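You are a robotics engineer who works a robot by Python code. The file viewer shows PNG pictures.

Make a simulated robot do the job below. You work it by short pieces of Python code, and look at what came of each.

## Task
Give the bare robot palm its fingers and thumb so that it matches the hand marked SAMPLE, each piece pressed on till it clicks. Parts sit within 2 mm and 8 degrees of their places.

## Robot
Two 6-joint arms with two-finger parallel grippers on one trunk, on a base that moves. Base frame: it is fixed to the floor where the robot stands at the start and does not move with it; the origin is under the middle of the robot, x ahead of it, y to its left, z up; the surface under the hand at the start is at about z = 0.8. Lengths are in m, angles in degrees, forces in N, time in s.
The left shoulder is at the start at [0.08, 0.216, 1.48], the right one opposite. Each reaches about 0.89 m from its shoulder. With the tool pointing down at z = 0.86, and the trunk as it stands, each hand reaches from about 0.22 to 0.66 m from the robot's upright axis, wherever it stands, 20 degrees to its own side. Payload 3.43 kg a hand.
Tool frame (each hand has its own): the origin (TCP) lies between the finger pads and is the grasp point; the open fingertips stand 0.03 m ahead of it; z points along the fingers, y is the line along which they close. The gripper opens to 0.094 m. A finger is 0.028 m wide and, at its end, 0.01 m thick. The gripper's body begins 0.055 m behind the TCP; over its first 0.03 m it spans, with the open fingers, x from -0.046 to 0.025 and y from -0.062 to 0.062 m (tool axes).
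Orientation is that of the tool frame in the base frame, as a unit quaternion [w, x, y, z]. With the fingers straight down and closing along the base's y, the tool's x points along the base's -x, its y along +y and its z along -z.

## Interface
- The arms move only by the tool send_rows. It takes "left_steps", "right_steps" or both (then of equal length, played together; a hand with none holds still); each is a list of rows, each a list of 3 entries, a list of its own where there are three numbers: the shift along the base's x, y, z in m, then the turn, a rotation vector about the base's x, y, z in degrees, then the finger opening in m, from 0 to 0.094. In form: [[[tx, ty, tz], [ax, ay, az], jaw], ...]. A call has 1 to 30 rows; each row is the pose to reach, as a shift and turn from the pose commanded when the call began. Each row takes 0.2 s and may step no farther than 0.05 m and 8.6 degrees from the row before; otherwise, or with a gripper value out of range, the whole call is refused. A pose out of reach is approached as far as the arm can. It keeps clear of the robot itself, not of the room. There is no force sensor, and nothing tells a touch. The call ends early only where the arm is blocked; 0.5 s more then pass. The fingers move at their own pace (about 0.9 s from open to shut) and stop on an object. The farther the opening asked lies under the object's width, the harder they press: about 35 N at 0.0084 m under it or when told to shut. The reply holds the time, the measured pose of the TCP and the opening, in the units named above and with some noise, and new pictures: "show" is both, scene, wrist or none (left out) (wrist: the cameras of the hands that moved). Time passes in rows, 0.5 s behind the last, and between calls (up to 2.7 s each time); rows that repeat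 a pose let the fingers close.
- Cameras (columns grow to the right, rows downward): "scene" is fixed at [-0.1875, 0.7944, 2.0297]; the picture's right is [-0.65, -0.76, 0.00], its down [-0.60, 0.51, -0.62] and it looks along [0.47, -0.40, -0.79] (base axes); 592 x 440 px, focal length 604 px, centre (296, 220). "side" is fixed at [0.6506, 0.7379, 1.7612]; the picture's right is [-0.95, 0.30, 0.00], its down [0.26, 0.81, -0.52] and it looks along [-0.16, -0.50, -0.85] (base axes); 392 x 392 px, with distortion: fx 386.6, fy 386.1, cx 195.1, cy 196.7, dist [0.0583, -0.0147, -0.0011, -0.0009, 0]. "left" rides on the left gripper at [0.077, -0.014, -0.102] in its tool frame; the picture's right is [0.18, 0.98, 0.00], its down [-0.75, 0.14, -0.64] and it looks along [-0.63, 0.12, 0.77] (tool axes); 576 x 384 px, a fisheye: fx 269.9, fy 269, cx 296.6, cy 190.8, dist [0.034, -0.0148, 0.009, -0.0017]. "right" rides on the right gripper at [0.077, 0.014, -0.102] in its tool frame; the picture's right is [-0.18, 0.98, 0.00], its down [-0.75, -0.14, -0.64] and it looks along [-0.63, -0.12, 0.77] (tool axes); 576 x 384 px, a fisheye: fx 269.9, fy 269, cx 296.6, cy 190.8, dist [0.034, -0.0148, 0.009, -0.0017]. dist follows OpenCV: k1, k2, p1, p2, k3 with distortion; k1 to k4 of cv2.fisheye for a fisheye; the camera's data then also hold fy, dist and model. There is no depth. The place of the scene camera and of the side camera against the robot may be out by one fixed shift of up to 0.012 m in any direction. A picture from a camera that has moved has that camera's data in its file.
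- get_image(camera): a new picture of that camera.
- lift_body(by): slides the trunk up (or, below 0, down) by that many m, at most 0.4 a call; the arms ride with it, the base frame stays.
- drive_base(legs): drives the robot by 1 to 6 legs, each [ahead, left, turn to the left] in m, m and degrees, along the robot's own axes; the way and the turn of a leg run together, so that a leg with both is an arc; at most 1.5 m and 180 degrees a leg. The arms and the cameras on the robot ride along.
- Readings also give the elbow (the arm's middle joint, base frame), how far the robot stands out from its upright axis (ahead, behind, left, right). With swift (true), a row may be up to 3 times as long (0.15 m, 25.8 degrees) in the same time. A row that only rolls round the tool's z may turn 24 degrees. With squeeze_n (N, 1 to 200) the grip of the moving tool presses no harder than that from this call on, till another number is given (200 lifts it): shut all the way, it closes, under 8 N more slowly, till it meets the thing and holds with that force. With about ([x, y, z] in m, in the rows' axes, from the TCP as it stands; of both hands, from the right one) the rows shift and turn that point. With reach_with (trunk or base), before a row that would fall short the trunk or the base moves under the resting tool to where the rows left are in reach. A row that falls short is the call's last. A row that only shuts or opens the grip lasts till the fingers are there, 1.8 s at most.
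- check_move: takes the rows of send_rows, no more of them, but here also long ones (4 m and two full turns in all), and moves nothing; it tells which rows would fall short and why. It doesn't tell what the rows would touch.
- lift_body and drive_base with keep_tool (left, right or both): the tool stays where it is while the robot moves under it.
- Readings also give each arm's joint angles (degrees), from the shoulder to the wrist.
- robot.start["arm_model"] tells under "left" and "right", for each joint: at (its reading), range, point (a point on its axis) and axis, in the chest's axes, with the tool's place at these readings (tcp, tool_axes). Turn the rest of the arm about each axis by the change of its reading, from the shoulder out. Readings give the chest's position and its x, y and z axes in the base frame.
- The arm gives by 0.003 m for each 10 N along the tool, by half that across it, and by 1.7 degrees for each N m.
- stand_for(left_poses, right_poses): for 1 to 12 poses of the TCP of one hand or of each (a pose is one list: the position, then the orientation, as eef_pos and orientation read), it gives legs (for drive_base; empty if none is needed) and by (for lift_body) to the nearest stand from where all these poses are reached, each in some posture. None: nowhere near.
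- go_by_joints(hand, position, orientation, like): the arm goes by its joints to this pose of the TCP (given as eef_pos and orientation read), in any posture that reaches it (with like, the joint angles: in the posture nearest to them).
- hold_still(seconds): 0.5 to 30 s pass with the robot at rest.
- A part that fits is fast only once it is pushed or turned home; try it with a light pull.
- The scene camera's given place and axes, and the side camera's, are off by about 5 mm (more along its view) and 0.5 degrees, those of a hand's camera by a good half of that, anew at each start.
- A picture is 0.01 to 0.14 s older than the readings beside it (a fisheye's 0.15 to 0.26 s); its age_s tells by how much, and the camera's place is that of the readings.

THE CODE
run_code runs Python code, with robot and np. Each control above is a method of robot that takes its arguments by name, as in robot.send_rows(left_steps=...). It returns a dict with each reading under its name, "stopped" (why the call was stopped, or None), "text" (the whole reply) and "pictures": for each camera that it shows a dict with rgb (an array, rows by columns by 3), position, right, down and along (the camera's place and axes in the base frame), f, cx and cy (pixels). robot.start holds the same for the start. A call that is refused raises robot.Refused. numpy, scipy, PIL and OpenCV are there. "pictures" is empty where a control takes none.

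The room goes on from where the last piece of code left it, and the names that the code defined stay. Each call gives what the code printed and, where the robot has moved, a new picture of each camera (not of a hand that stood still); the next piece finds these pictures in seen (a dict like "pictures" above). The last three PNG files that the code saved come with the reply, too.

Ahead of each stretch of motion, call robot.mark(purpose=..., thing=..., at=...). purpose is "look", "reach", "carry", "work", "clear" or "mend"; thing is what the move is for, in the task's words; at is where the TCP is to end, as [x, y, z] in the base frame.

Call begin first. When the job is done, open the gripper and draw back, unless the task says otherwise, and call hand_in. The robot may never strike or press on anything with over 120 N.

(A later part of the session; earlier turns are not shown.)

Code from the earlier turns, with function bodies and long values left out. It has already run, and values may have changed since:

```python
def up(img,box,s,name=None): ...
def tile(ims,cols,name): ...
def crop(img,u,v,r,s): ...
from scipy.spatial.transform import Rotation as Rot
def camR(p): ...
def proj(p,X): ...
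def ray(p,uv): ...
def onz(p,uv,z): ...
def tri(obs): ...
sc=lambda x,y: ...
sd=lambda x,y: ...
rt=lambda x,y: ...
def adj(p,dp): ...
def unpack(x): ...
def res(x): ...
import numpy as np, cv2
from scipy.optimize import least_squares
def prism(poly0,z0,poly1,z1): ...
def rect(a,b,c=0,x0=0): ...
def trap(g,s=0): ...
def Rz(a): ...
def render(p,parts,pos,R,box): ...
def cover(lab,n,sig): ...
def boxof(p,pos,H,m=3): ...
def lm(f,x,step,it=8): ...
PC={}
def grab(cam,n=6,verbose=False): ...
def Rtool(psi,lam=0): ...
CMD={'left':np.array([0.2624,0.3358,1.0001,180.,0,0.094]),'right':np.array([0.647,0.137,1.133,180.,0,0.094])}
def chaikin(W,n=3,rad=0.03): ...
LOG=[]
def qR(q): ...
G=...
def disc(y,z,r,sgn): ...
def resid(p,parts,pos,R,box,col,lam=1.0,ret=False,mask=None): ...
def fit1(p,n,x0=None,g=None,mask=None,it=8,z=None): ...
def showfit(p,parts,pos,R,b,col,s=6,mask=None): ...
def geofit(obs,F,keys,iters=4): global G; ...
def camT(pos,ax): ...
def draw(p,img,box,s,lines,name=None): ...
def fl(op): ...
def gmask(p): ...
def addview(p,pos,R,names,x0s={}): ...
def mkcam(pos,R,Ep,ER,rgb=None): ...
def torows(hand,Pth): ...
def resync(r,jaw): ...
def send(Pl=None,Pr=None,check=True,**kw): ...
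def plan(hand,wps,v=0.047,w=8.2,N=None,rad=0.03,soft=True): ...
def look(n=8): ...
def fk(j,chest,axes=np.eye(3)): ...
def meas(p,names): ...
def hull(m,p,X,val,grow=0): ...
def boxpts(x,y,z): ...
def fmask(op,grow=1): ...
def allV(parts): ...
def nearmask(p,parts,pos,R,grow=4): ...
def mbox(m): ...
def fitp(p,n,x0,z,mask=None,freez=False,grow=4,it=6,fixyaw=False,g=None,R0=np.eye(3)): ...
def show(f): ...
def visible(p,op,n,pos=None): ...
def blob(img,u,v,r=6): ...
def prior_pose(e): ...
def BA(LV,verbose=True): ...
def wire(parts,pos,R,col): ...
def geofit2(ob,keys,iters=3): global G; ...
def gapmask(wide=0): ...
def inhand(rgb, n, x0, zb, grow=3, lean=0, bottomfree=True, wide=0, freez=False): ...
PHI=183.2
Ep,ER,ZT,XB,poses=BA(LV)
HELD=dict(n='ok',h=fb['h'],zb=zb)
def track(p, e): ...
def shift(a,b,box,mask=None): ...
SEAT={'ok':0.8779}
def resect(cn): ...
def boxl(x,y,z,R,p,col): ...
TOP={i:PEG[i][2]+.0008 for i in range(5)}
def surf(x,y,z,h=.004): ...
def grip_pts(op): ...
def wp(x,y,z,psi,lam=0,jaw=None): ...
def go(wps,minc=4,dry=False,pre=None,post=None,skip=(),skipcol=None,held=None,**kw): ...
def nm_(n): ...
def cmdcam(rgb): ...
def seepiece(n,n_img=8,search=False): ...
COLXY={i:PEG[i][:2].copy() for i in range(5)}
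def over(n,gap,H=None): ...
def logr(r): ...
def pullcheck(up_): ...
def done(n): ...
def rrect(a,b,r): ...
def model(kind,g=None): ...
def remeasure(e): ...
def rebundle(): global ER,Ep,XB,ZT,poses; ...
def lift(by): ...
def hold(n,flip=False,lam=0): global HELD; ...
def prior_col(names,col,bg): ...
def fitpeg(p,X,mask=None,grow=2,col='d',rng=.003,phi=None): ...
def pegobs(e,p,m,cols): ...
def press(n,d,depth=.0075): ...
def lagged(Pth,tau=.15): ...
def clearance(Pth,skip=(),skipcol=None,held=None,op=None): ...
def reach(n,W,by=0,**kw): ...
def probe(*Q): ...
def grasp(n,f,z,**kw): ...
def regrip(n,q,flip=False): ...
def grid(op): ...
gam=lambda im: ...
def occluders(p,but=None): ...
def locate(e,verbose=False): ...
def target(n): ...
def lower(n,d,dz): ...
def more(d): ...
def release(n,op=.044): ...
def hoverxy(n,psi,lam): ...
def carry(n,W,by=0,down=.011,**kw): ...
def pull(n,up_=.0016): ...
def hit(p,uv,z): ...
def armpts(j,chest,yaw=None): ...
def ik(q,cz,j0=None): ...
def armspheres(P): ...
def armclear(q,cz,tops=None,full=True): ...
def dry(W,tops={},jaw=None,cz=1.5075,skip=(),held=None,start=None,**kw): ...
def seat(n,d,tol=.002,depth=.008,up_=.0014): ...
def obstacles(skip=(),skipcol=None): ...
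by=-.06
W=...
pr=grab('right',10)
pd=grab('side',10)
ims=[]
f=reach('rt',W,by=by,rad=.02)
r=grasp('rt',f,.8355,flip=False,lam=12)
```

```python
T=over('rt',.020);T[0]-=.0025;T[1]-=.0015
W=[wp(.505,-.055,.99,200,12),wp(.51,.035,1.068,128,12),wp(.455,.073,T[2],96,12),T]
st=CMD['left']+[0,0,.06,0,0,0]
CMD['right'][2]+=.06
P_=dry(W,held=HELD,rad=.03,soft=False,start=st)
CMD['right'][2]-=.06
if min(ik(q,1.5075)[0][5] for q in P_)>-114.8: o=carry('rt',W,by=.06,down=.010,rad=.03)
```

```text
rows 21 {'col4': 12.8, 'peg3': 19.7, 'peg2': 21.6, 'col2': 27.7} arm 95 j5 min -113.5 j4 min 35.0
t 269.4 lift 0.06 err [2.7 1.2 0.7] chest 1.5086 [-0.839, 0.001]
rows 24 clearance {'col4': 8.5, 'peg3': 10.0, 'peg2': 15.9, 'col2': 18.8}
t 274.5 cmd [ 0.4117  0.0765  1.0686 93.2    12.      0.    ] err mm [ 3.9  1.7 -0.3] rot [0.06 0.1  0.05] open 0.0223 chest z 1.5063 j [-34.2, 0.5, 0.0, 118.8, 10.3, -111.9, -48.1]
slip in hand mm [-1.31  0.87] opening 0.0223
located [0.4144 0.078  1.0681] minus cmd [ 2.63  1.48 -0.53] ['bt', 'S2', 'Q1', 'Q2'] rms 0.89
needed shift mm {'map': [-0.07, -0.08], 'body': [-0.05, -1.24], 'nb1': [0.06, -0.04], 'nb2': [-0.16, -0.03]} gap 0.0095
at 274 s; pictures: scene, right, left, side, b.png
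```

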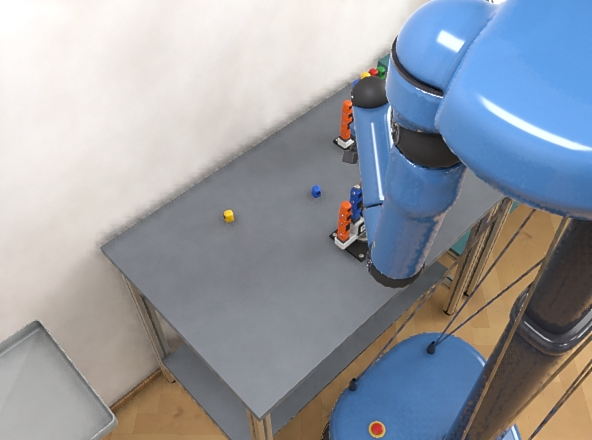

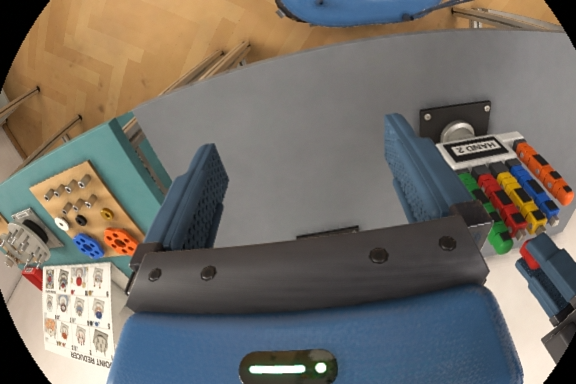

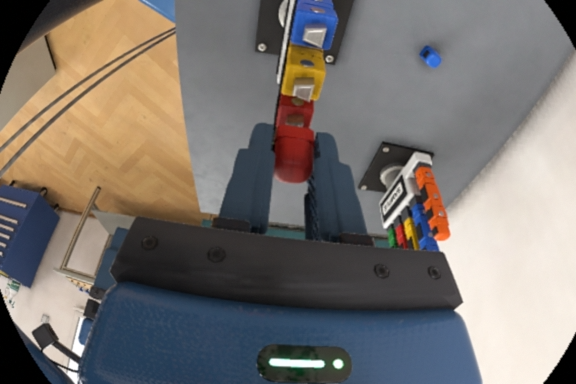

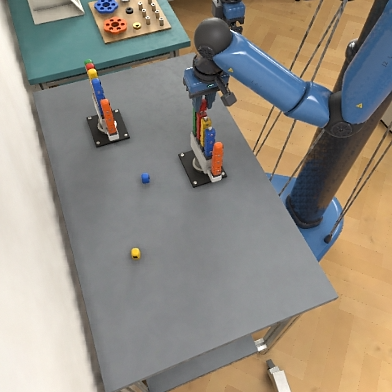

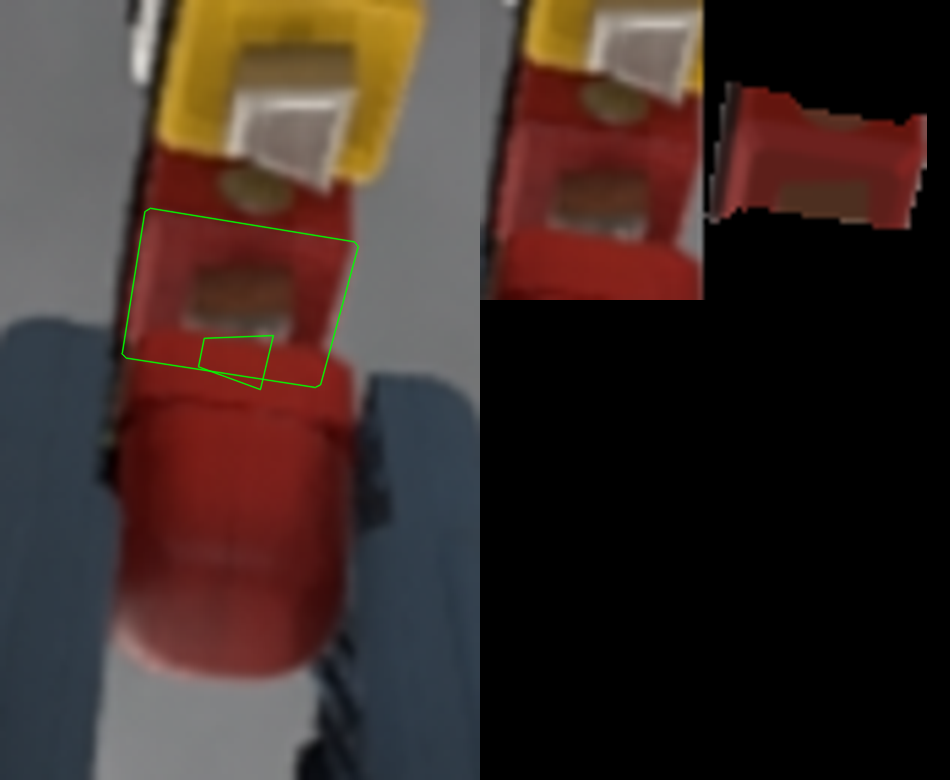

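```python
r=seat('rt',(-.1,-.3),up_=.0013)
```

```text
clearance {'col4': 1.4, 'col2': 7.7, 'peg2': 10.3, 'col1': 37.5}
t 275.7 cmd [ 0.4117  0.0754  1.0416 93.2    12.      0.    ] err mm [2.6 1.2 6.9] rot [-0.25 -0.25 -0.08] open 0.0223 chest z 1.5077 j [-34.2, -0.5, 0.0, 116.1, 10.0, -107.8, -48.9]
located [0.4143 0.0771 1.0487] minus cmd [2.66 1.67 7.12] ['bt', 'S2', 'Q1', 'Q2'] rms 0.61
slip in hand [-2.8   1.14] underside at [0.4151 0.0725 1.0133] expected z 1.0136 force ~ 25.5
t 276.8 cmd [ 0.4116  0.0763  1.0503 93.2    12.      0.    ] err mm [ 3.2  0.2 -1.7] rot [-0.02  0.02  0.06] open 0.0223 chest z 1.5067 j [-34.3, -0.5, 0.0, 116.4, 10.0, -108.3, -48.7]
located [0.4144 0.077  1.0488] minus cmd [ 2.76  0.71 -1.53] ['bt', 'S2', 'Q1', 'Q2'] rms 0.59
hand rose mm 0.14 of 1.3  picture shift below/held [ 0.07 -0.01] [0.01 0.01]
fk rise 0.5 reading rise 0.1
at 277 s; pictures: scene, left, side, a.png
```

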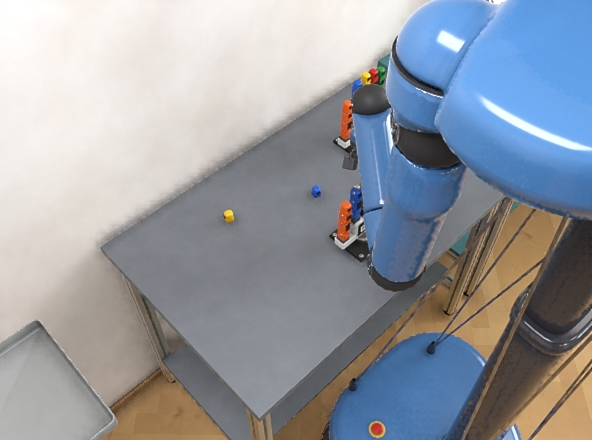

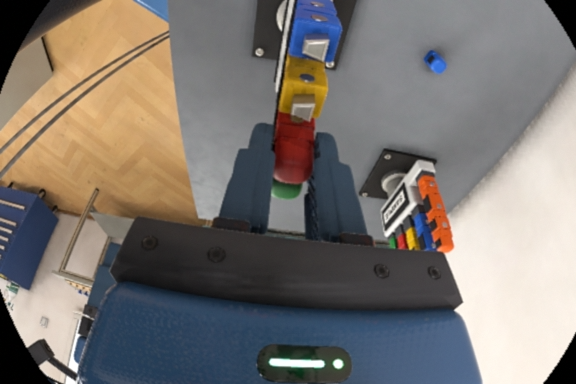

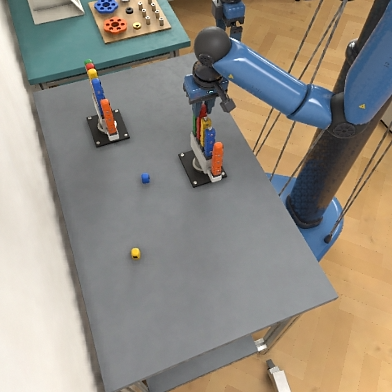

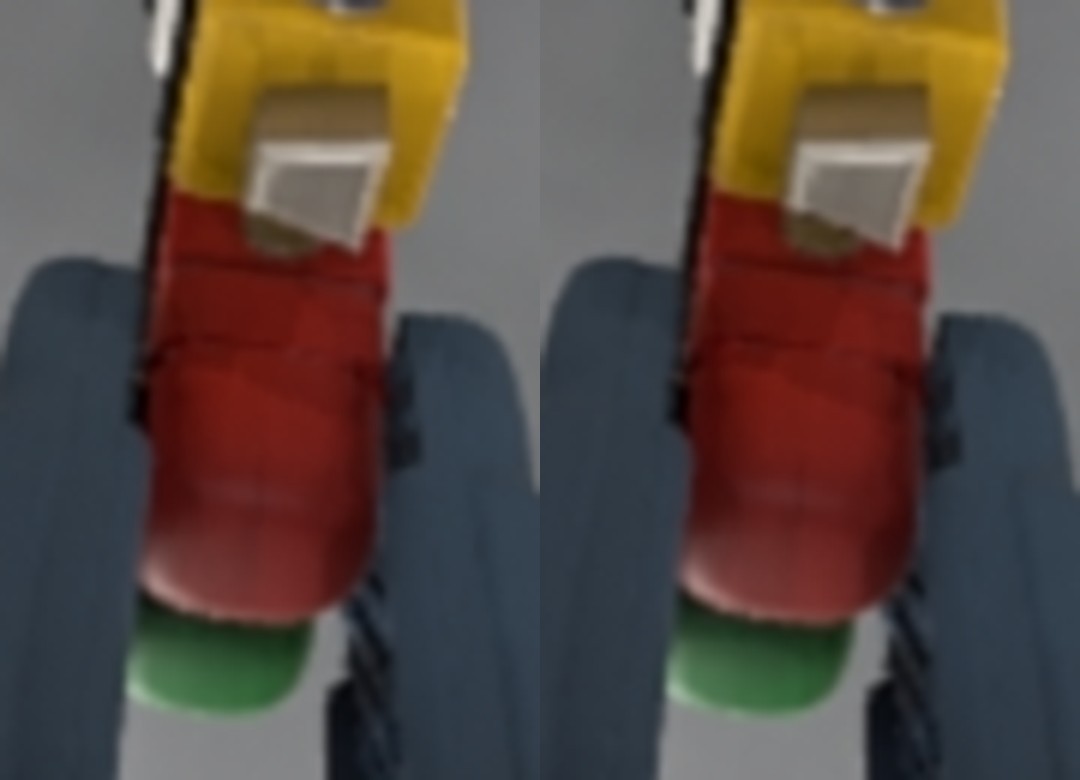

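```python
h=hoverxy('yt',163.5,-13);by=-.135
W=[wp(.410,.112,1.078,93.2,14,.044),wp(.48,.125,1.075,100,11,.044),wp(.59,.23,1.04,135,-2,.044),wp(*h,.885-by,163.5,-13,.044)]
P_=dry(W+[wp(*h,.835-by,163.5,-13,.044)],{3:1.0394},.044,skip=['yt'],rad=.02)
print(armclear(wp(*h,.8358,163.5,-13),1.5075+by))
```

```text
rows 15 {'col3': 6.4, 'col4': 7.1, 'col2': 8.5, 'peg3': 9.9} arm 117 j5 min -113.4 j4 min 27.0
every row is in reach
({0: 143, 1: 157, 2: 176}, [-1.0, 47.0, 0.0, 27.0, -3.0, -87.0, -15.0], 0.0)
at 277 s; pictures: scene, side
```

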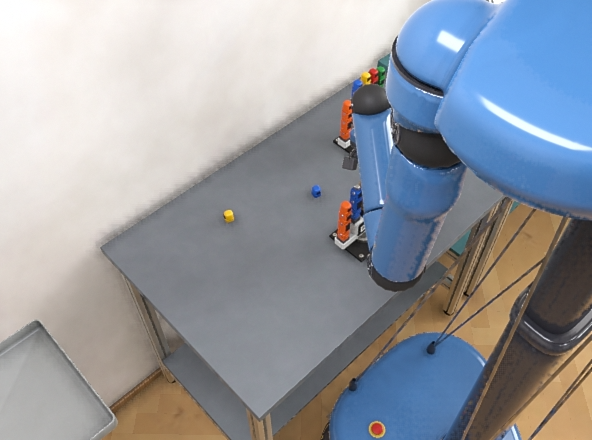

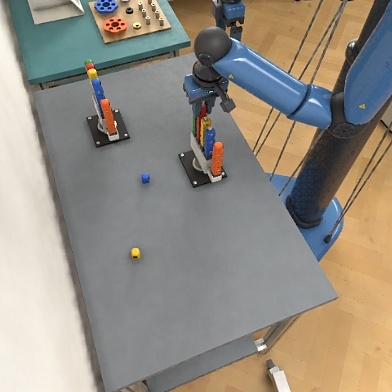

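```python
done('rt');release('rt')
f=reach('yt',W,by=by,rad=.02)
```

```text
column 3 top 1.0393 [('rk', False, array([0.4154, 0.0727])), ('rl', False, array([0.4151, 0.0736])), ('rm', True, array([0.4148, 0.0734])), ('rt', False, array([0.4151, 0.0725]))]
t 277.7 cmd [ 0.4116  0.0762  1.0485 93.2    12.      0.044 ] err mm [ 2.2  1.4 -0.8] rot [-0.02  0.02  0.06] open 0.0444 chest z 1.5067 j [-34.3, -0.8, 0.0, 116.4, 10.0, -108.1, -48.8]
free offset [ 2.59  1.75 -1.17] ['bt', 'S2'] -> the pull was mm 0.36
rows 14 clearance {'col3': 5.1, 'col4': 7.1, 'col2': 8.0, 'peg2': 13.4}
t 280.8 cmd [  0.6796   0.3124   1.02   163.5    -13.       0.044 ] err mm [2.2 0.8 0.6] rot [-0.13  0.13 -0.04] open 0.0444 chest z 1.5067 j [-0.7, 43.1, 0.0, 45.0, -3.4, -100.8, -16.1]
t 283.0 lift -0.135 err [2.5 1.3 1.3] chest 1.3724 [-0.704, 0.136]
yt seen at [ 0.6718  0.3119 73.8142] map [ 0.6753  0.3136 73.5   ] rms 7.4
at 283 s; pictures: scene, right, left, side, a.png
```

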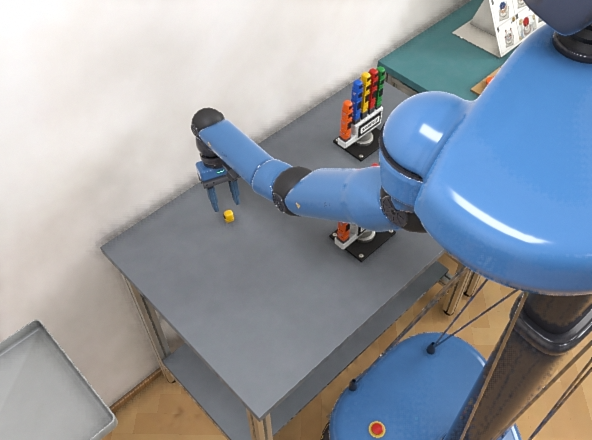

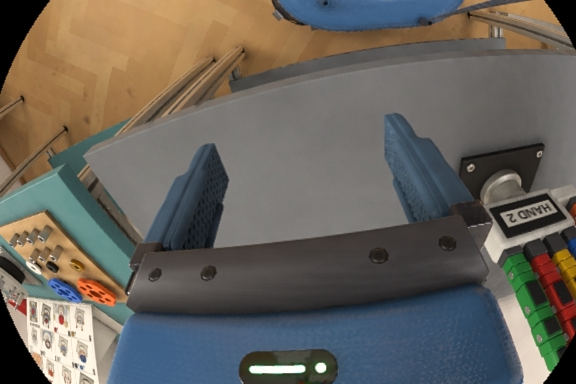

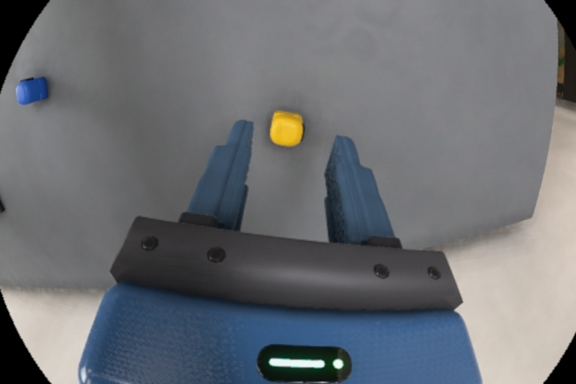

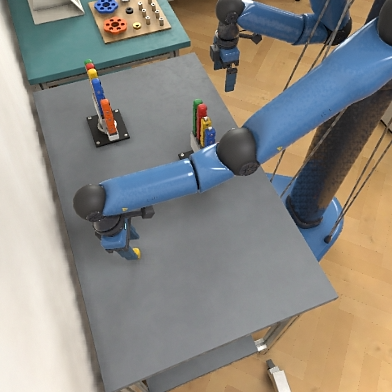

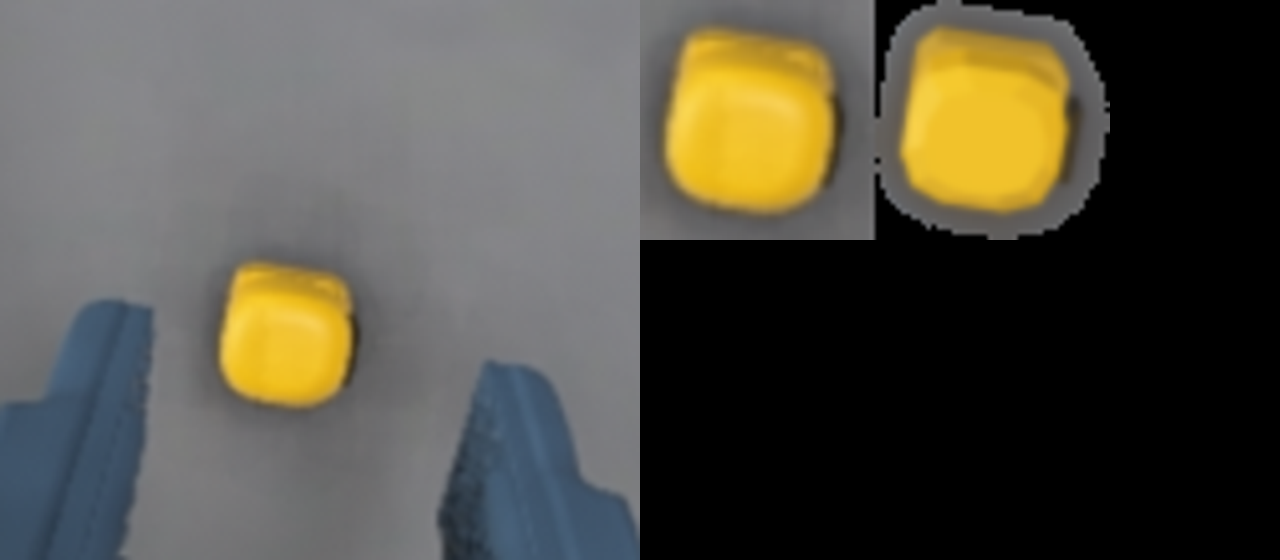

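```python
from scipy.ndimage import gaussian_filter
def relmove(ea,eb,pts,rad=7):
    pos,R=ea['P'];p=mkcam(pos,R,Ep,ER,ea['img']['rgb'])
    A=gaussian_filter(ea['img']['rgb'].astype(float),(1,1,0));B=gaussian_filter(eb['img']['rgb'].astype(float),(1,1,0))
    fm=fmask(.046)*fmask(.022);X=[];U=[];D=[]
    for x in pts:
        uv=proj(p,x)[0];u,v=int(round(uv[0])),int(round(uv[1]))
        if not(rad+2<u<574-rad and rad+2<v<382-rad) or not fm[v-rad:v+rad+1,u-rad:u+rad+1].all():continue
        d=shift(A,B,(u-rad,v-rad,u+rad+1,v+rad+1));X.append(x);U.append(uv);D.append(d)
    X,U,D=map(np.array,(X,U,D))
    def res(d):
        c=mkcam(pos+d[:3],Rot.from_rotvec(d[3:]).as_matrix()@R,Ep,ER);return np.r_[((proj(c,X)-U-D)/.06).ravel(),d[3:]/np.radians(.3),d[:3]/.003]
    s=least_squares(res,np.zeros(6),x_scale=.001,loss='soft_l1');C=np.linalg.inv(s.jac.T@s.jac)
    print('n',len(X),'move mm',np.round(s.x[:3]*1000,2),'+-',np.round(np.sqrt(np.diag(C))[:3]*1000,2),'rot',np.round(np.degrees(s.x[3:]),2),'rms px',round(float(np.sqrt(np.mean(s.fun[:-6]**2))*.06),3))
    return s.x
def pts_(tops):
    return [np.r_[COLXY[i],t] for i,t in tops.items()]+[XB[n] for n in('S0','S1','S2','S3')]+[np.r_[PC['bt'][:2],.815]]+[np.r_[np.array(COLXY[i])+[.2435,-.2335],t] for i,t in ((0,.99),(0,.9),(4,.9))]+[XB[n]+[.2435,-.2335,0] for n in('S0','S1','S2','S3')]
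Pq=pts_({1:1.0197,2:1.0275,4:1.028})
print('rt press->pull');relmove(LOG[-5],LOG[-4],Pq)
print('rt pull->release');d=relmove(LOG[-4],LOG[-3],Pq);print('pull was',(LOG[-4]['cmd'][2]-LOG[-3]['cmd'][2]+d[2])*1000)
idx=[k for k,e in enumerate(LOG) if abs(e['t']-259.2)<.06][0]
Pq=pts_({2:1.0275,3:1.0232})
print('gt press->pull');relmove(LOG[idx-1],LOG[idx],Pq)
d=relmove(LOG[idx],LOG[idx+1],Pq);print('gt pull was',(LOG[idx]['cmd'][2]-LOG[idx+1]['cmd'][2]+d[2])*1000)
```

```text
rt press->pull
n 10 move mm [ 0.01 -0.03 -0.01] +- [0.02 0.04 0.07] rot [0.02 0.01 0.03] rms px 0.083
rt pull->release
n 10 move mm [-0.19  0.46 -1.42] +- [0.03 0.12 0.13] rot [-0.01 -0.05 -0.07] rms px 0.254
pull was 0.38033314037309884
gt press->pull
n 9 move mm [-0.11  0.19 -0.25] +- [0.04 0.06 0.11] rot [-0.02 -0.06 -0.01] rms px 0.194
n 9 move mm [-0.01  0.02  0.05] +- [0.03 0.05 0.09] rot [-0.03 -0.01 -0.  ] rms px 0.044
gt pull was 1.952456130562635
at 283 s; pictures: none, as the robot has not moved
```

```python
for k,e in enumerate(LOG):
    if np.linalg.norm(e['cmd'][:2]-COLXY[0])<.012 and e['cmd'][2]>.995: print(k,e['t'],e['cmd'],e['op'],'img' in e,'P' in e and np.round((e['P'][0]-e['cmd'][:3])*1000,2),np.round((e['pos']-e['cmd'][:3])*1000,1),list(e.get('ms',[])))
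```

```text
81 160.7 [  0.4021   0.173    1.0055 273.2      0.       0.    ] 0.0232 True [ 0.96 -0.43  0.43] [ 0.3 -0.1  0.1] ['ot', 'gm', 'rm', 'yt', 'S1', 'Q1', 'Q2']
87 170.7 [  0.4015   0.1729   1.0277 273.2      0.       0.    ] 0.0222 True [ 0.2  -1.72  2.54] [-1.1 -1.   0.4] ['gm', 'rm', 'yt', 'S0', 'S1', 'Q1', 'Q2']
88 171.5 [  0.402    0.1739   1.0217 273.2      0.       0.    ] 0.0222 True [ 0.04 -0.97  1.15] [-0.8 -0.1  1.1] ['gm', 'rm', 'yt', 'S1', 'Q1', 'Q2']
89 172.8 [  0.4022   0.1736   0.9965 273.2      0.       0.    ] 0.0222 True [ 0.39 -0.5   9.33] [ 0.3 -0.2  8.1] ['gm', 'rm', 'yt', 'S1', 'Q1', 'Q2']
90 173.8 [  0.4022   0.1736   1.0062 273.2      0.       0.    ] 0.0222 True [ 0.72 -0.25 -0.2 ] [ 0.6  1.2 -0.1] ['gm', 'rm', 'yt', 'S1', 'Q1', 'Q2']
91 174.5 [  0.4022   0.1736   1.0069 273.2      0.       0.    ] 0.0222 True [ 0.74 -0.25 -0.98] [ 0.6  1.2 -0.8] ['gm', 'rm', 'yt', 'S1', 'Q1', 'Q2']
92 175.4 [  0.4022   0.1736   1.0042 273.2      0.       0.044 ] 0.0444 True [ 1.04 -0.28 -0.16] [1.6 1.1 0.1] ['gm', 'rm', 'yt', 'S1']
at 283 s; pictures: none, as the robot has not moved
```

```python
far=[np.r_[PC[n][:2],.822] for n in('gm','rm','yt','ym')]
Pq=pts_({1:.9898,2:.9977,3:.9927})+far
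relmove(LOG[89],LOG[91],Pq);d=relmove(LOG[91],LOG[92],Pq);print('ot pull',(LOG[91]['cmd'][2]-LOG[92]['cmd'][2]+d[2])*1000)
def at(t):return [k for k,e in enumerate(LOG) if abs(e['t']-t)<.06][0]
for nm,t,tops in(('rm',206.3,{4:1.0137}),('ym',225.4,{4:1.0137,3:1.0232}),('bm',245.9,{0:.994,2:1.0275})):
    k=at(t);Pq=pts_(tops)+[np.r_[PC[n][:2],.822] for n in('yt','gt')]
    relmove(LOG[k-1],LOG[k],Pq);d=relmove(LOG[k],LOG[k+1],Pq);print(nm,'pull',(LOG[k]['cmd'][2]-LOG[k+1]['cmd'][2]+d[2])*1000)
k=at(242.6);relmove(LOG[k-1],LOG[k],Pq)
```

```text
n 7 move mm [ 0.    0.03 -0.06] +- [0.03 0.03 0.14] rot [-0.04 -0.04  0.02] rms px 0.043
n 7 move mm [-0.05 -0.03 -0.35] +- [0.03 0.04 0.22] rot [-0.07 -0.04  0.02] rms px 0.122
ot pull 2.3547296329740455
n 5 move mm [0.04 0.02 0.02] +- [0.04 0.06 0.17] rot [-0.02  0.03 -0.03] rms px 0.043
n 5 move mm [ 0.08 -1.    1.73] +- [0.06 0.1  0.29] rot [0.09 0.62 0.11] rms px 0.21
rm pull 3.8294871583038685
n 8 move mm [-0.02  0.16 -0.13] +- [0.03 0.05 0.14] rot [-0.02  0.02 -0.02] rms px 0.062
n 8 move mm [-0.09 -0.3  -0.34] +- [0.07 0.15 0.35] rot [-0.12 -0.3   0.26] rms px 0.648
ym pull 1.7602085476780396
n 5 move mm [ 0.09 -0.02 -0.07] +- [0.04 0.07 0.16] rot [0.01 0.14 0.04] rms px 0.051
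n 5 move mm [-0.01 -0.19 -0.43] +- [0.04 0.08 0.18] rot [-0.   -0.07  0.01] rms px 0.04
bm pull 1.466718319628636
n 5 move mm [-0.11  0.88  2.11] +- [0.05 0.12 0.28] rot [-0.32  0.09 -0.02] rms px 0.155
at 283 s; pictures: none, as the robot has not moved
```

```python
r=grasp('yt',f,.835,flip=True,lam=-13)
if not r['stopped']:
    hold('yt',flip=True,lam=-13);HELD['x0']=HELD['x']
    T=over('yt',.018);print(T,ik(np.array(T),1.5075)[0][5])
```

```text
rows 5 clearance {}
t 284.8 cmd [  0.6763   0.3113   0.835  163.8142 -13.       0.    ] err mm [3.5 2.4 0.6] rot [-0.22  0.02  0.02] open 0.0224 chest z 1.3724 j [-0.7, 46.7, 0.0, 28.6, -3.2, -87.9, -14.9]
located [0.6795 0.3139 0.8356] minus cmd [3.21 2.58 0.62] [] rms 0.0
zb cmd/located 0.0348 0.0358 in hand [ -3.3525  -1.1861 -35.0624] free z [ -3.3486  -1.1994 -35.0459] inner [ -2.3077  -1.4312 -35.0624] rms 12.3 opening 0.0224
[np.float64(0.4120836955435895), np.float64(0.10573156016401164), np.float64(1.080542244142455), 273.2, -13, 0] -114.14500323601773
at 285 s; pictures: scene, left, side, a.png
```

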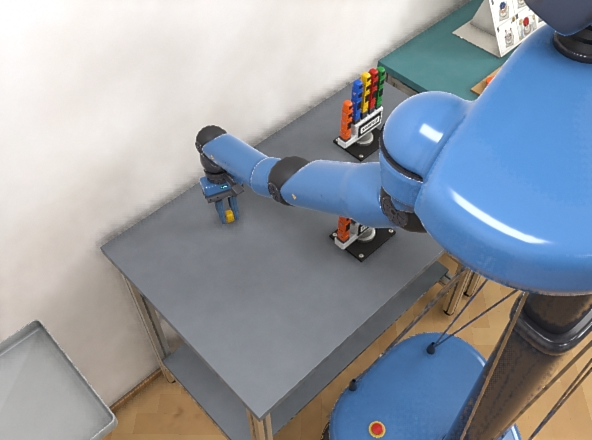

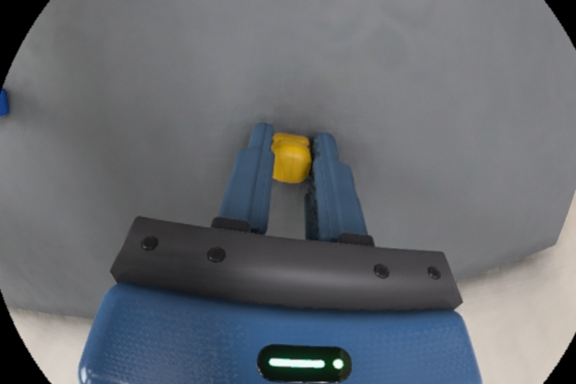

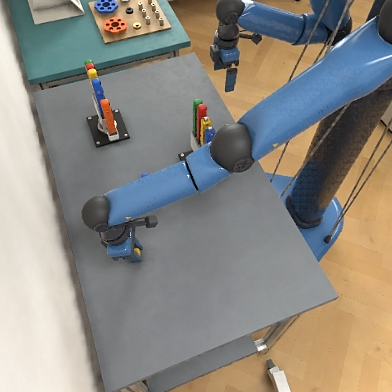

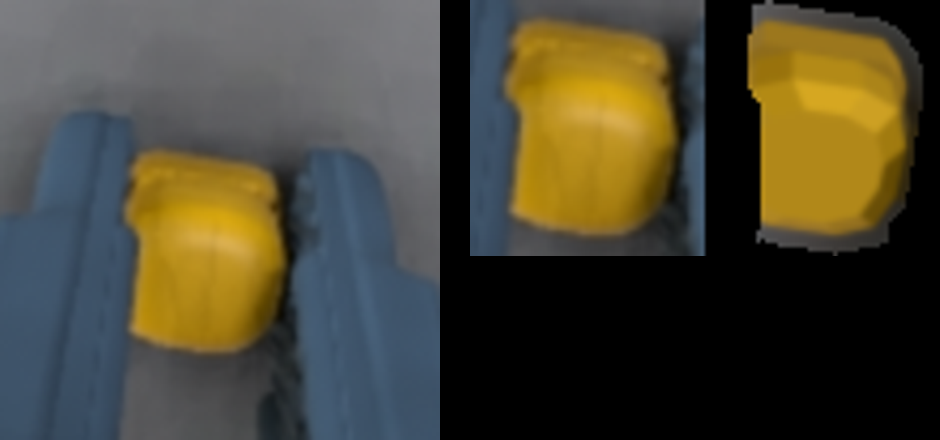

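```python
T=over('yt',.018);T[0]-=.0025;T[1]-=.001
W=[wp(.60,.22,1.02,212,-13),wp(.505,.125,1.068,264,-13),wp(.455,.107,T[2],272.5,-13),T]
st=CMD['left']+[0,0,.135,0,0,0]
CMD['right'][2]+=.135
P_=dry(W,held=HELD,rad=.03,soft=False,start=st)
CMD['right'][2]-=.135
tt=robot.check_move(left_steps=torows('left',P_-[0,0,.135,0,0,0]))['text'];print(tt)
if 'every' in tt and min(ik(q,1.5075)[0][5] for q in P_)>-114.8: o=carry('yt',W,by=.135,down=.008,rad=.03)
```

```text
rows 17 {'col3': 10.0, 'peg2': 17.2, 'col2': 26.7, 'peg1': 28.3} arm 140 j5 min -114.2 j4 min 35.0
every row is in reach
t 286.9 lift 0.135 err [2.7 2.5 0.9] chest 1.5083 [-0.839, 0.001]
rows 20 clearance {'col3': 7.3, 'peg2': 10.0, 'col2': 20.0, 'peg1': 22.8}
t 291.1 cmd [  0.4096   0.1047   1.0725 273.2    -13.       0.    ] err mm [ 0.6  4.3 -0. ] rot [-0.08 -0.07 -0.25] open 0.0224 chest z 1.5083 j [-29.5, -2.8, 0.0, 122.8, 11.8, -112.3, 127.7]
slip in hand mm [-0.25  0.45] opening 0.0224
located [0.4111 0.1082 1.0725] minus cmd [ 1.47  3.44 -0.06] ['bt', 'S3'] rms 0.23
needed shift mm {'map': [0.96, -2.38], 'body': [1.07, -2.16]} gap 0.0099
at 291 s; pictures: scene, right, left, side, b.png
```

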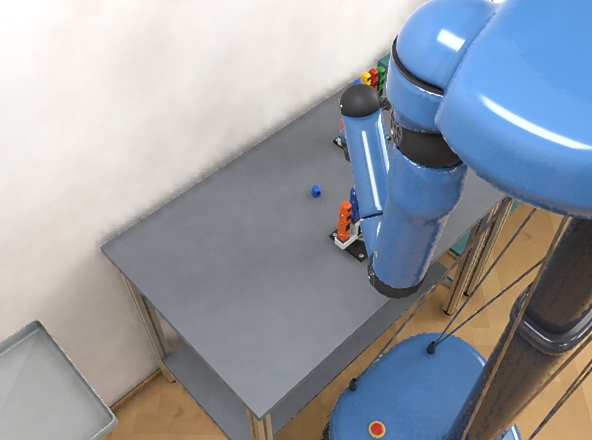

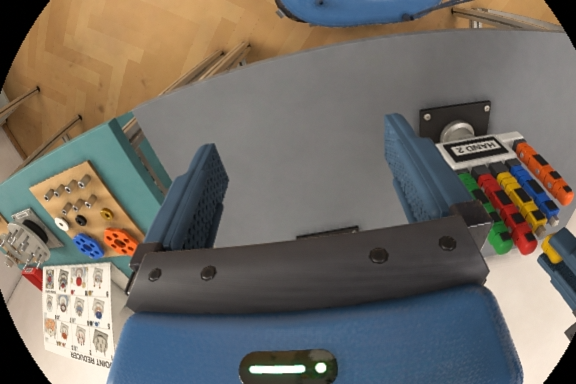

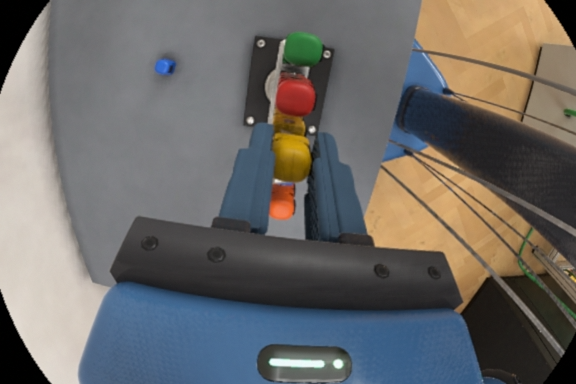

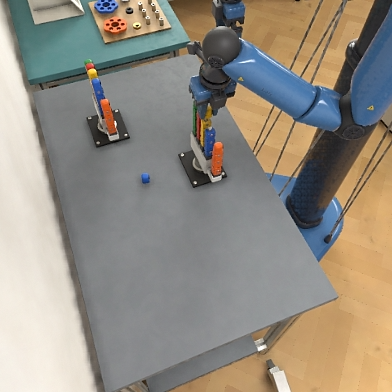

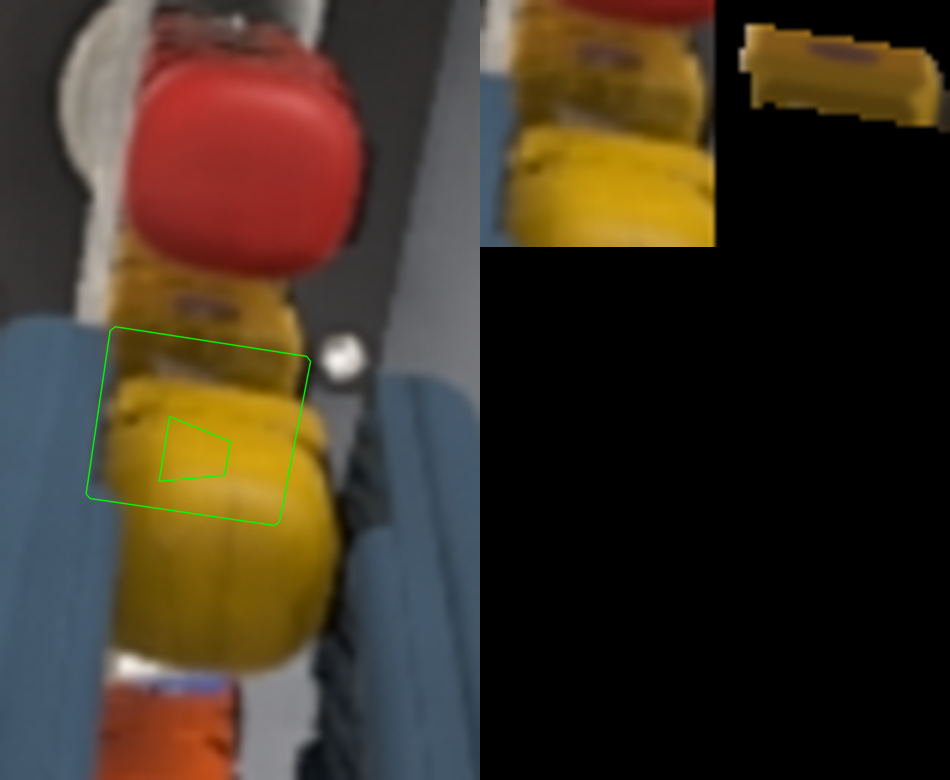

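```python
r=seat('yt',(1.0,-2.25),depth=.0085,up_=.0021)
Pq=pts_({4:1.028,3:1.037,0:.995})
d=relmove(LOG[-2],LOG[-1],Pq)
```

```text
clearance {'col3': -2.3, 'col1': 13.0, 'peg1': 15.5, 'col4': 27.1}
t 292.4 cmd [  0.4106   0.1016   1.0445 273.2    -13.       0.    ] err mm [2.  4.8 8.8] rot [ 0.03 -0.79 -0.09] open 0.0224 chest z 1.5086 j [-30.0, -3.4, 0.0, 119.7, 11.0, -108.3, 127.2]
located [0.4126 0.1055 1.0534] minus cmd [2.01 3.99 8.83] ['bt', 'S3', 'Q1'] rms 0.58
slip in hand [0.16 0.53] underside at [0.4144 0.1023 1.0183] expected z 1.0179 force ~ 29.6
t 293.7 cmd [  0.4106   0.1027   1.0556 273.2    -13.       0.    ] err mm [2.7 2.8 1.1] rot [-0.08 -0.24 -0.24] open 0.0224 chest z 1.5082 j [-29.9, -3.2, 0.0, 120.3, 11.6, -109.3, 127.4]
located [0.4128 0.1042 1.0567] minus cmd [2.26 1.5  1.1 ] ['bt', 'S3', 'Q1'] rms 0.63
hand rose mm 3.33 of 2.1  picture shift below/held [-0.97  0.68] [ 0.   -0.12]
fk rise 4.1 reading rise 3.4
n 5 move mm [0.24 0.04 0.18] +- [0.07 0.05 0.31] rot [-0.16  0.25 -0.2 ] rms px 0.264
at 294 s; pictures: scene, left, side, a.png
```

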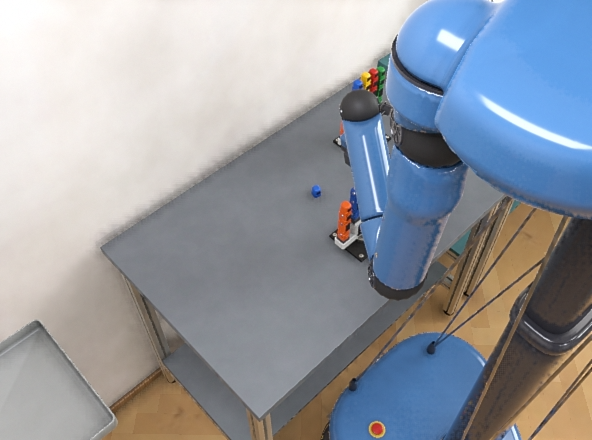

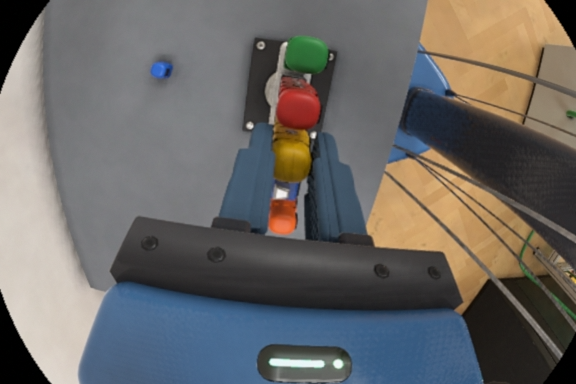

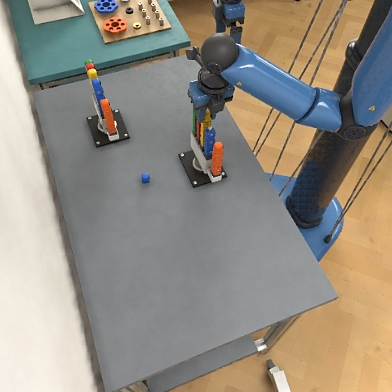

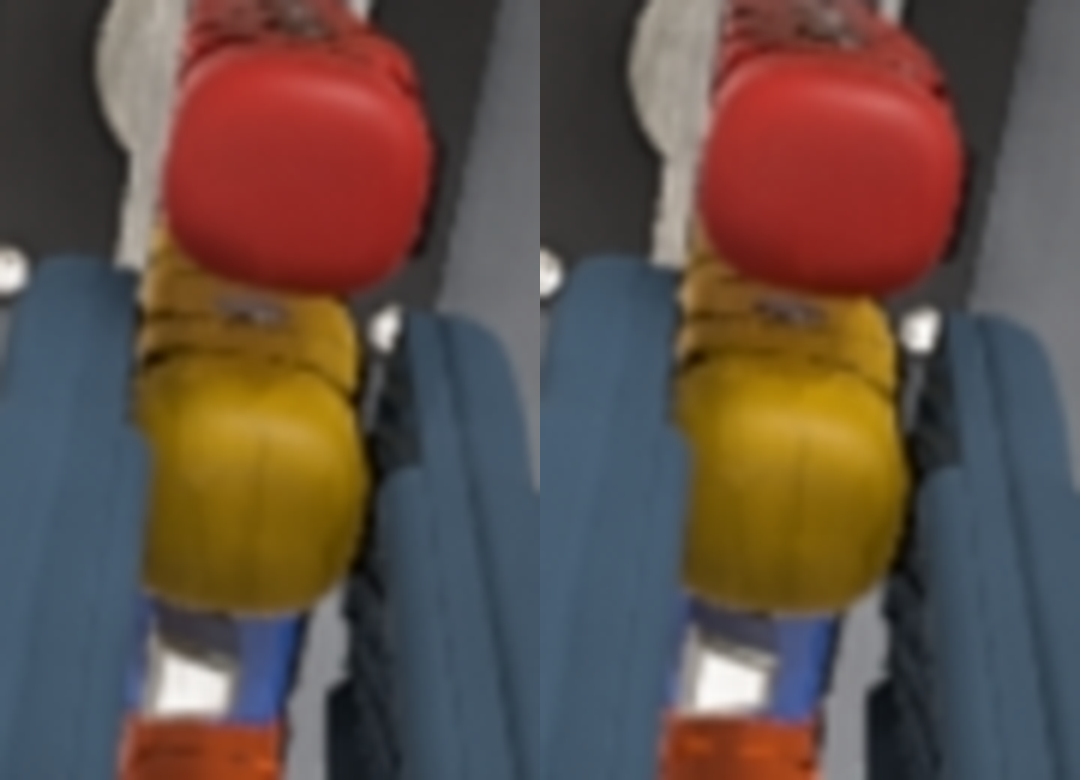

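```python
ea,eb=LOG[-2],LOG[-1]
A=gaussian_filter(ea['img']['rgb'].astype(float),(.8,.8,0));B=gaussian_filter(eb['img']['rgb'].astype(float),(.8,.8,0))
for nm,(u,v,r_) in dict(gL=(286,54,5),gR=(327,56,5),gT=(306,38,5),rL=(279,108,4),rR=(320,107,4),rT=(299,89,4),pin=(291,131,4),collar=(291,140,4),dome=(291,181,4),bpeg=(282,194,5),oB=(283,232,6),S_a=(261,45,5),S_b=(330,55,5),S_c=(250,124,4),bt=(162,69,10),rob=(410,100,12),edge=(92,287,8)).items():
    print(nm,np.round(shift(A,B,(u-r_,v-r_,u+r_+1,v+r_+1)),2))
print(ea['img']['position'],eb['img']['position'],ea['pos'],eb['pos'])
D=np.clip(128+2*(eb['img']['rgb'].astype(int)-ea['img']['rgb']),0,255).astype(np.uint8)
pr=grab('right',10);ps=grab('scene',8);pd=grab('side',8)
tile([up(D,(230,20,350,250),4),up(pr['rgb'],(470,170,576,290),7)],2,'a.png')
```

```text
gL [-0.87  0.03]
gR [-1.55  0.36]
gT [0.5  2.56]
rL [-0.1  -2.49]
rR [-1.36 -0.03]
rT [-0.2   0.48]
pin [-0.01  0.17]
collar [-0.01 -0.1 ]
dome [-0.02 -0.17]
bpeg [-0.32 -0.6 ]
oB [-0.02 -0.3 ]
S_a [-1.07  0.91]
S_b [-1.63  0.52]
S_c [-0.93  0.35]
bt [-0.36  0.93]
rob [-2.14  0.  ]
edge [-0.1  0.3]
[0.4274 0.0545 1.1705] [0.4293 0.0546 1.174 ] [0.4126 0.1064 1.0533] [0.4133 0.1055 1.0567]
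at 294 s; pictures: a.png
```

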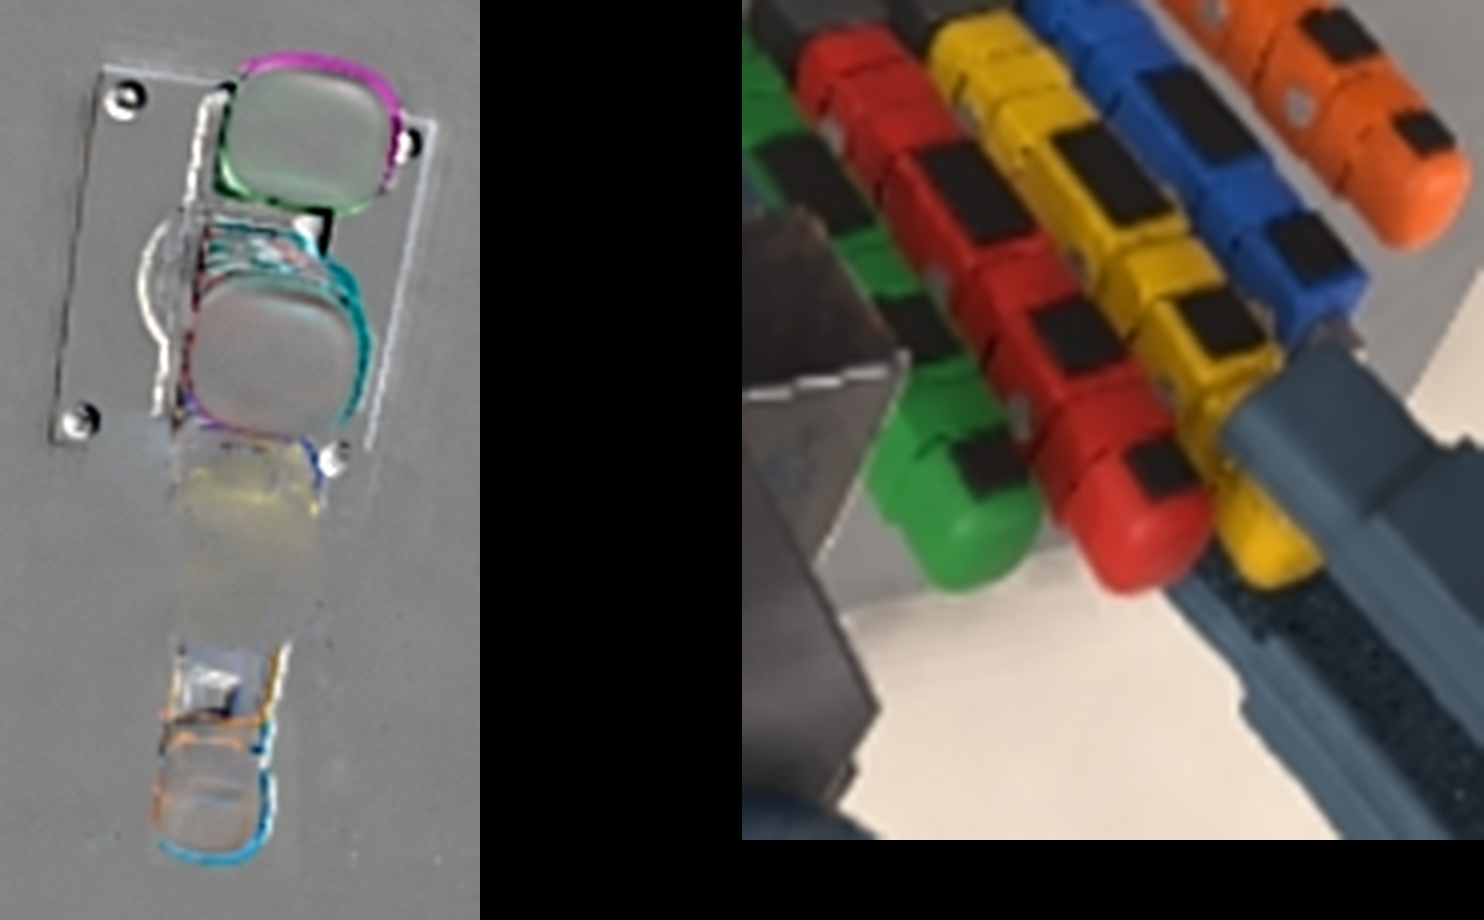

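```python
print(seen.keys())
pr=grab('right',25)
ims=[up(pr['rgb'],(475,150,565,260),9)]
if 'right' in seen: ims.append(up(seen['right']['rgb'],(475,150,565,260),9))
tile(ims,2,'a.png')
print(pr['position'])
for i in(3,2,1):
    zb=TOP[i]-G['hp']-(.118-.0096 if i==3 else .092)
    print(i,[np.round(proj(pr,np.r_[np.array(COLXY[i])+[-.011,-.01],z])[0],1).tolist() for z in (SEAT['gbyrg'[i]+k] for k in 'klm')])
```

```text
dict_keys(['scene', 'right', 'left', 'side'])
[ 0.1868 -0.134   1.1654]
3 [[477.0, 174.5], [485.2, 185.4], [501.4, 207.9]]
2 [[496.2, 172.9], [505.1, 183.9], [521.5, 205.1]]
1 [[509.9, 166.5], [518.5, 176.2], [535.2, 196.1]]
at 294 s; pictures: a.png
```

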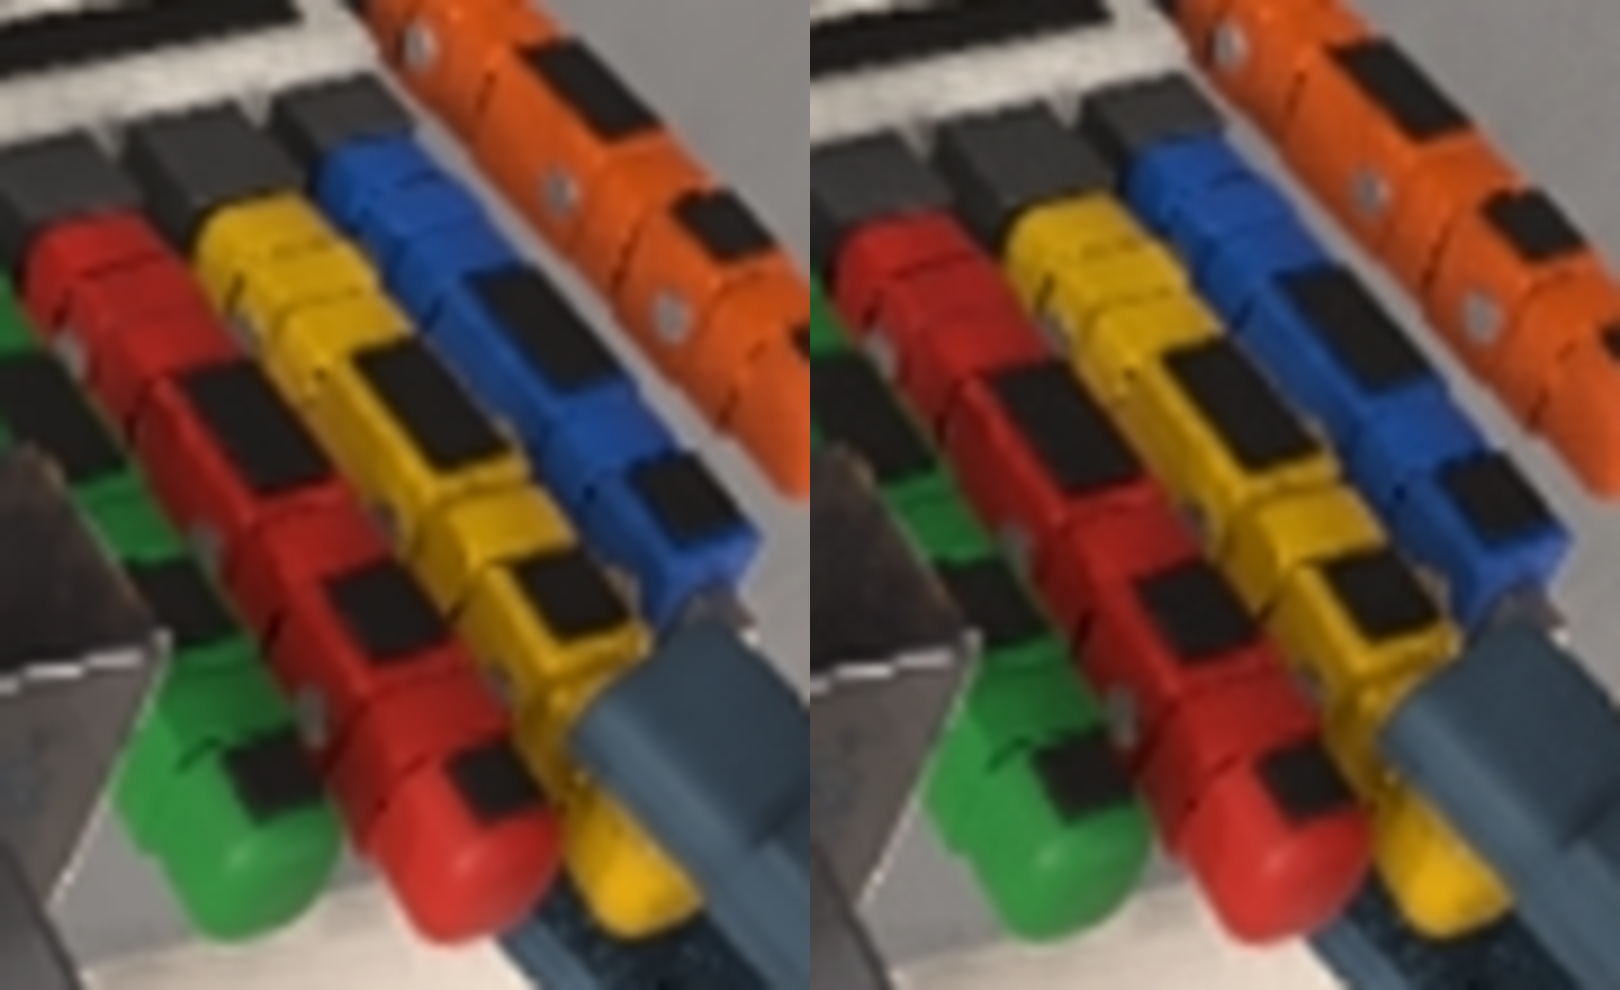

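```python
def padc(i,k,dz=0):
    z=SEAT['obyrg'[i]+k]+(G[k+'0']+G[k+'1'])/2+dz
    return np.r_[np.array(COLXY[i])+(G['a']+G['padt']*.7)*np.array([np.cos(np.radians(PHI)),np.sin(np.radians(PHI))]),z]
def darkc(p,uv,r_=9):
    im=p['rgb'].astype(float);u,v=int(round(uv[0])),int(round(uv[1]));w=im[v-r_:v+r_+1,u-r_:u+r_+1]
    from scipy.ndimage import label,zoom
    Z=zoom(w,(4,4,1),order=1,grid_mode=True,mode='nearest');m=(Z.max(2)<55)&(Z.max(2)-Z.min(2)<22)
    L,n=label(m);yy,xx=np.mgrid[:m.shape[0],:m.shape[1]];c=(np.array(m.shape)-1)/2
    k=min([k for k in range(1,n+1) if (L==k).sum()>150],key=lambda k:np.hypot(yy[L==k].mean()-c[0],xx[L==k].mean()-c[1]))
    return np.array([(xx[L==k].mean()+.5)/4-.5+u-r_,(yy[L==k].mean()+.5)/4-.5+v-r_])
for i,ks in((3,'lmt'),(2,'lm'),(1,'lm'),(0,'lm')):
    for k in ks:
        uv=proj(pr,padc(i,k))[0];c_=darkc(pr,uv,12);dz=proj(pr,padc(i,k,.001))[0]-uv
        print('obyrg'[i]+k,np.round(uv,1),'seen-pred',np.round(c_-uv,2),'per mm',np.round(dz,2))
```

```text
rl [500.8 196.5] seen-pred [1.99 0.38] per mm [0.4  0.55]
rm [515.5 217.2] seen-pred [2.04 0.22] per mm [0.43 0.63]
rt [527.1 234.6] seen-pred [2.55 1.64] per mm [0.45 0.69]
yl [520.8 194.8] seen-pred [ 2.08 -0.69] per mm [0.42 0.54]
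ym [535.5 214.1] seen-pred [3.18 0.72] per mm [0.44 0.61]
bl [533.8 186.4] seen-pred [ 1.72 -0.5 ] per mm [0.42 0.5 ]
bm [548.6 204.4] seen-pred [2.31 0.19] per mm [0.45 0.56]
ol [538.6 159.7] seen-pred [ 2.08 -0.5 ] per mm [0.41 0.41]
om [553.  174.4] seen-pred [ 2.52 -0.12] per mm [0.43 0.46]
at 294 s; pictures: none, as the robot has not moved
```

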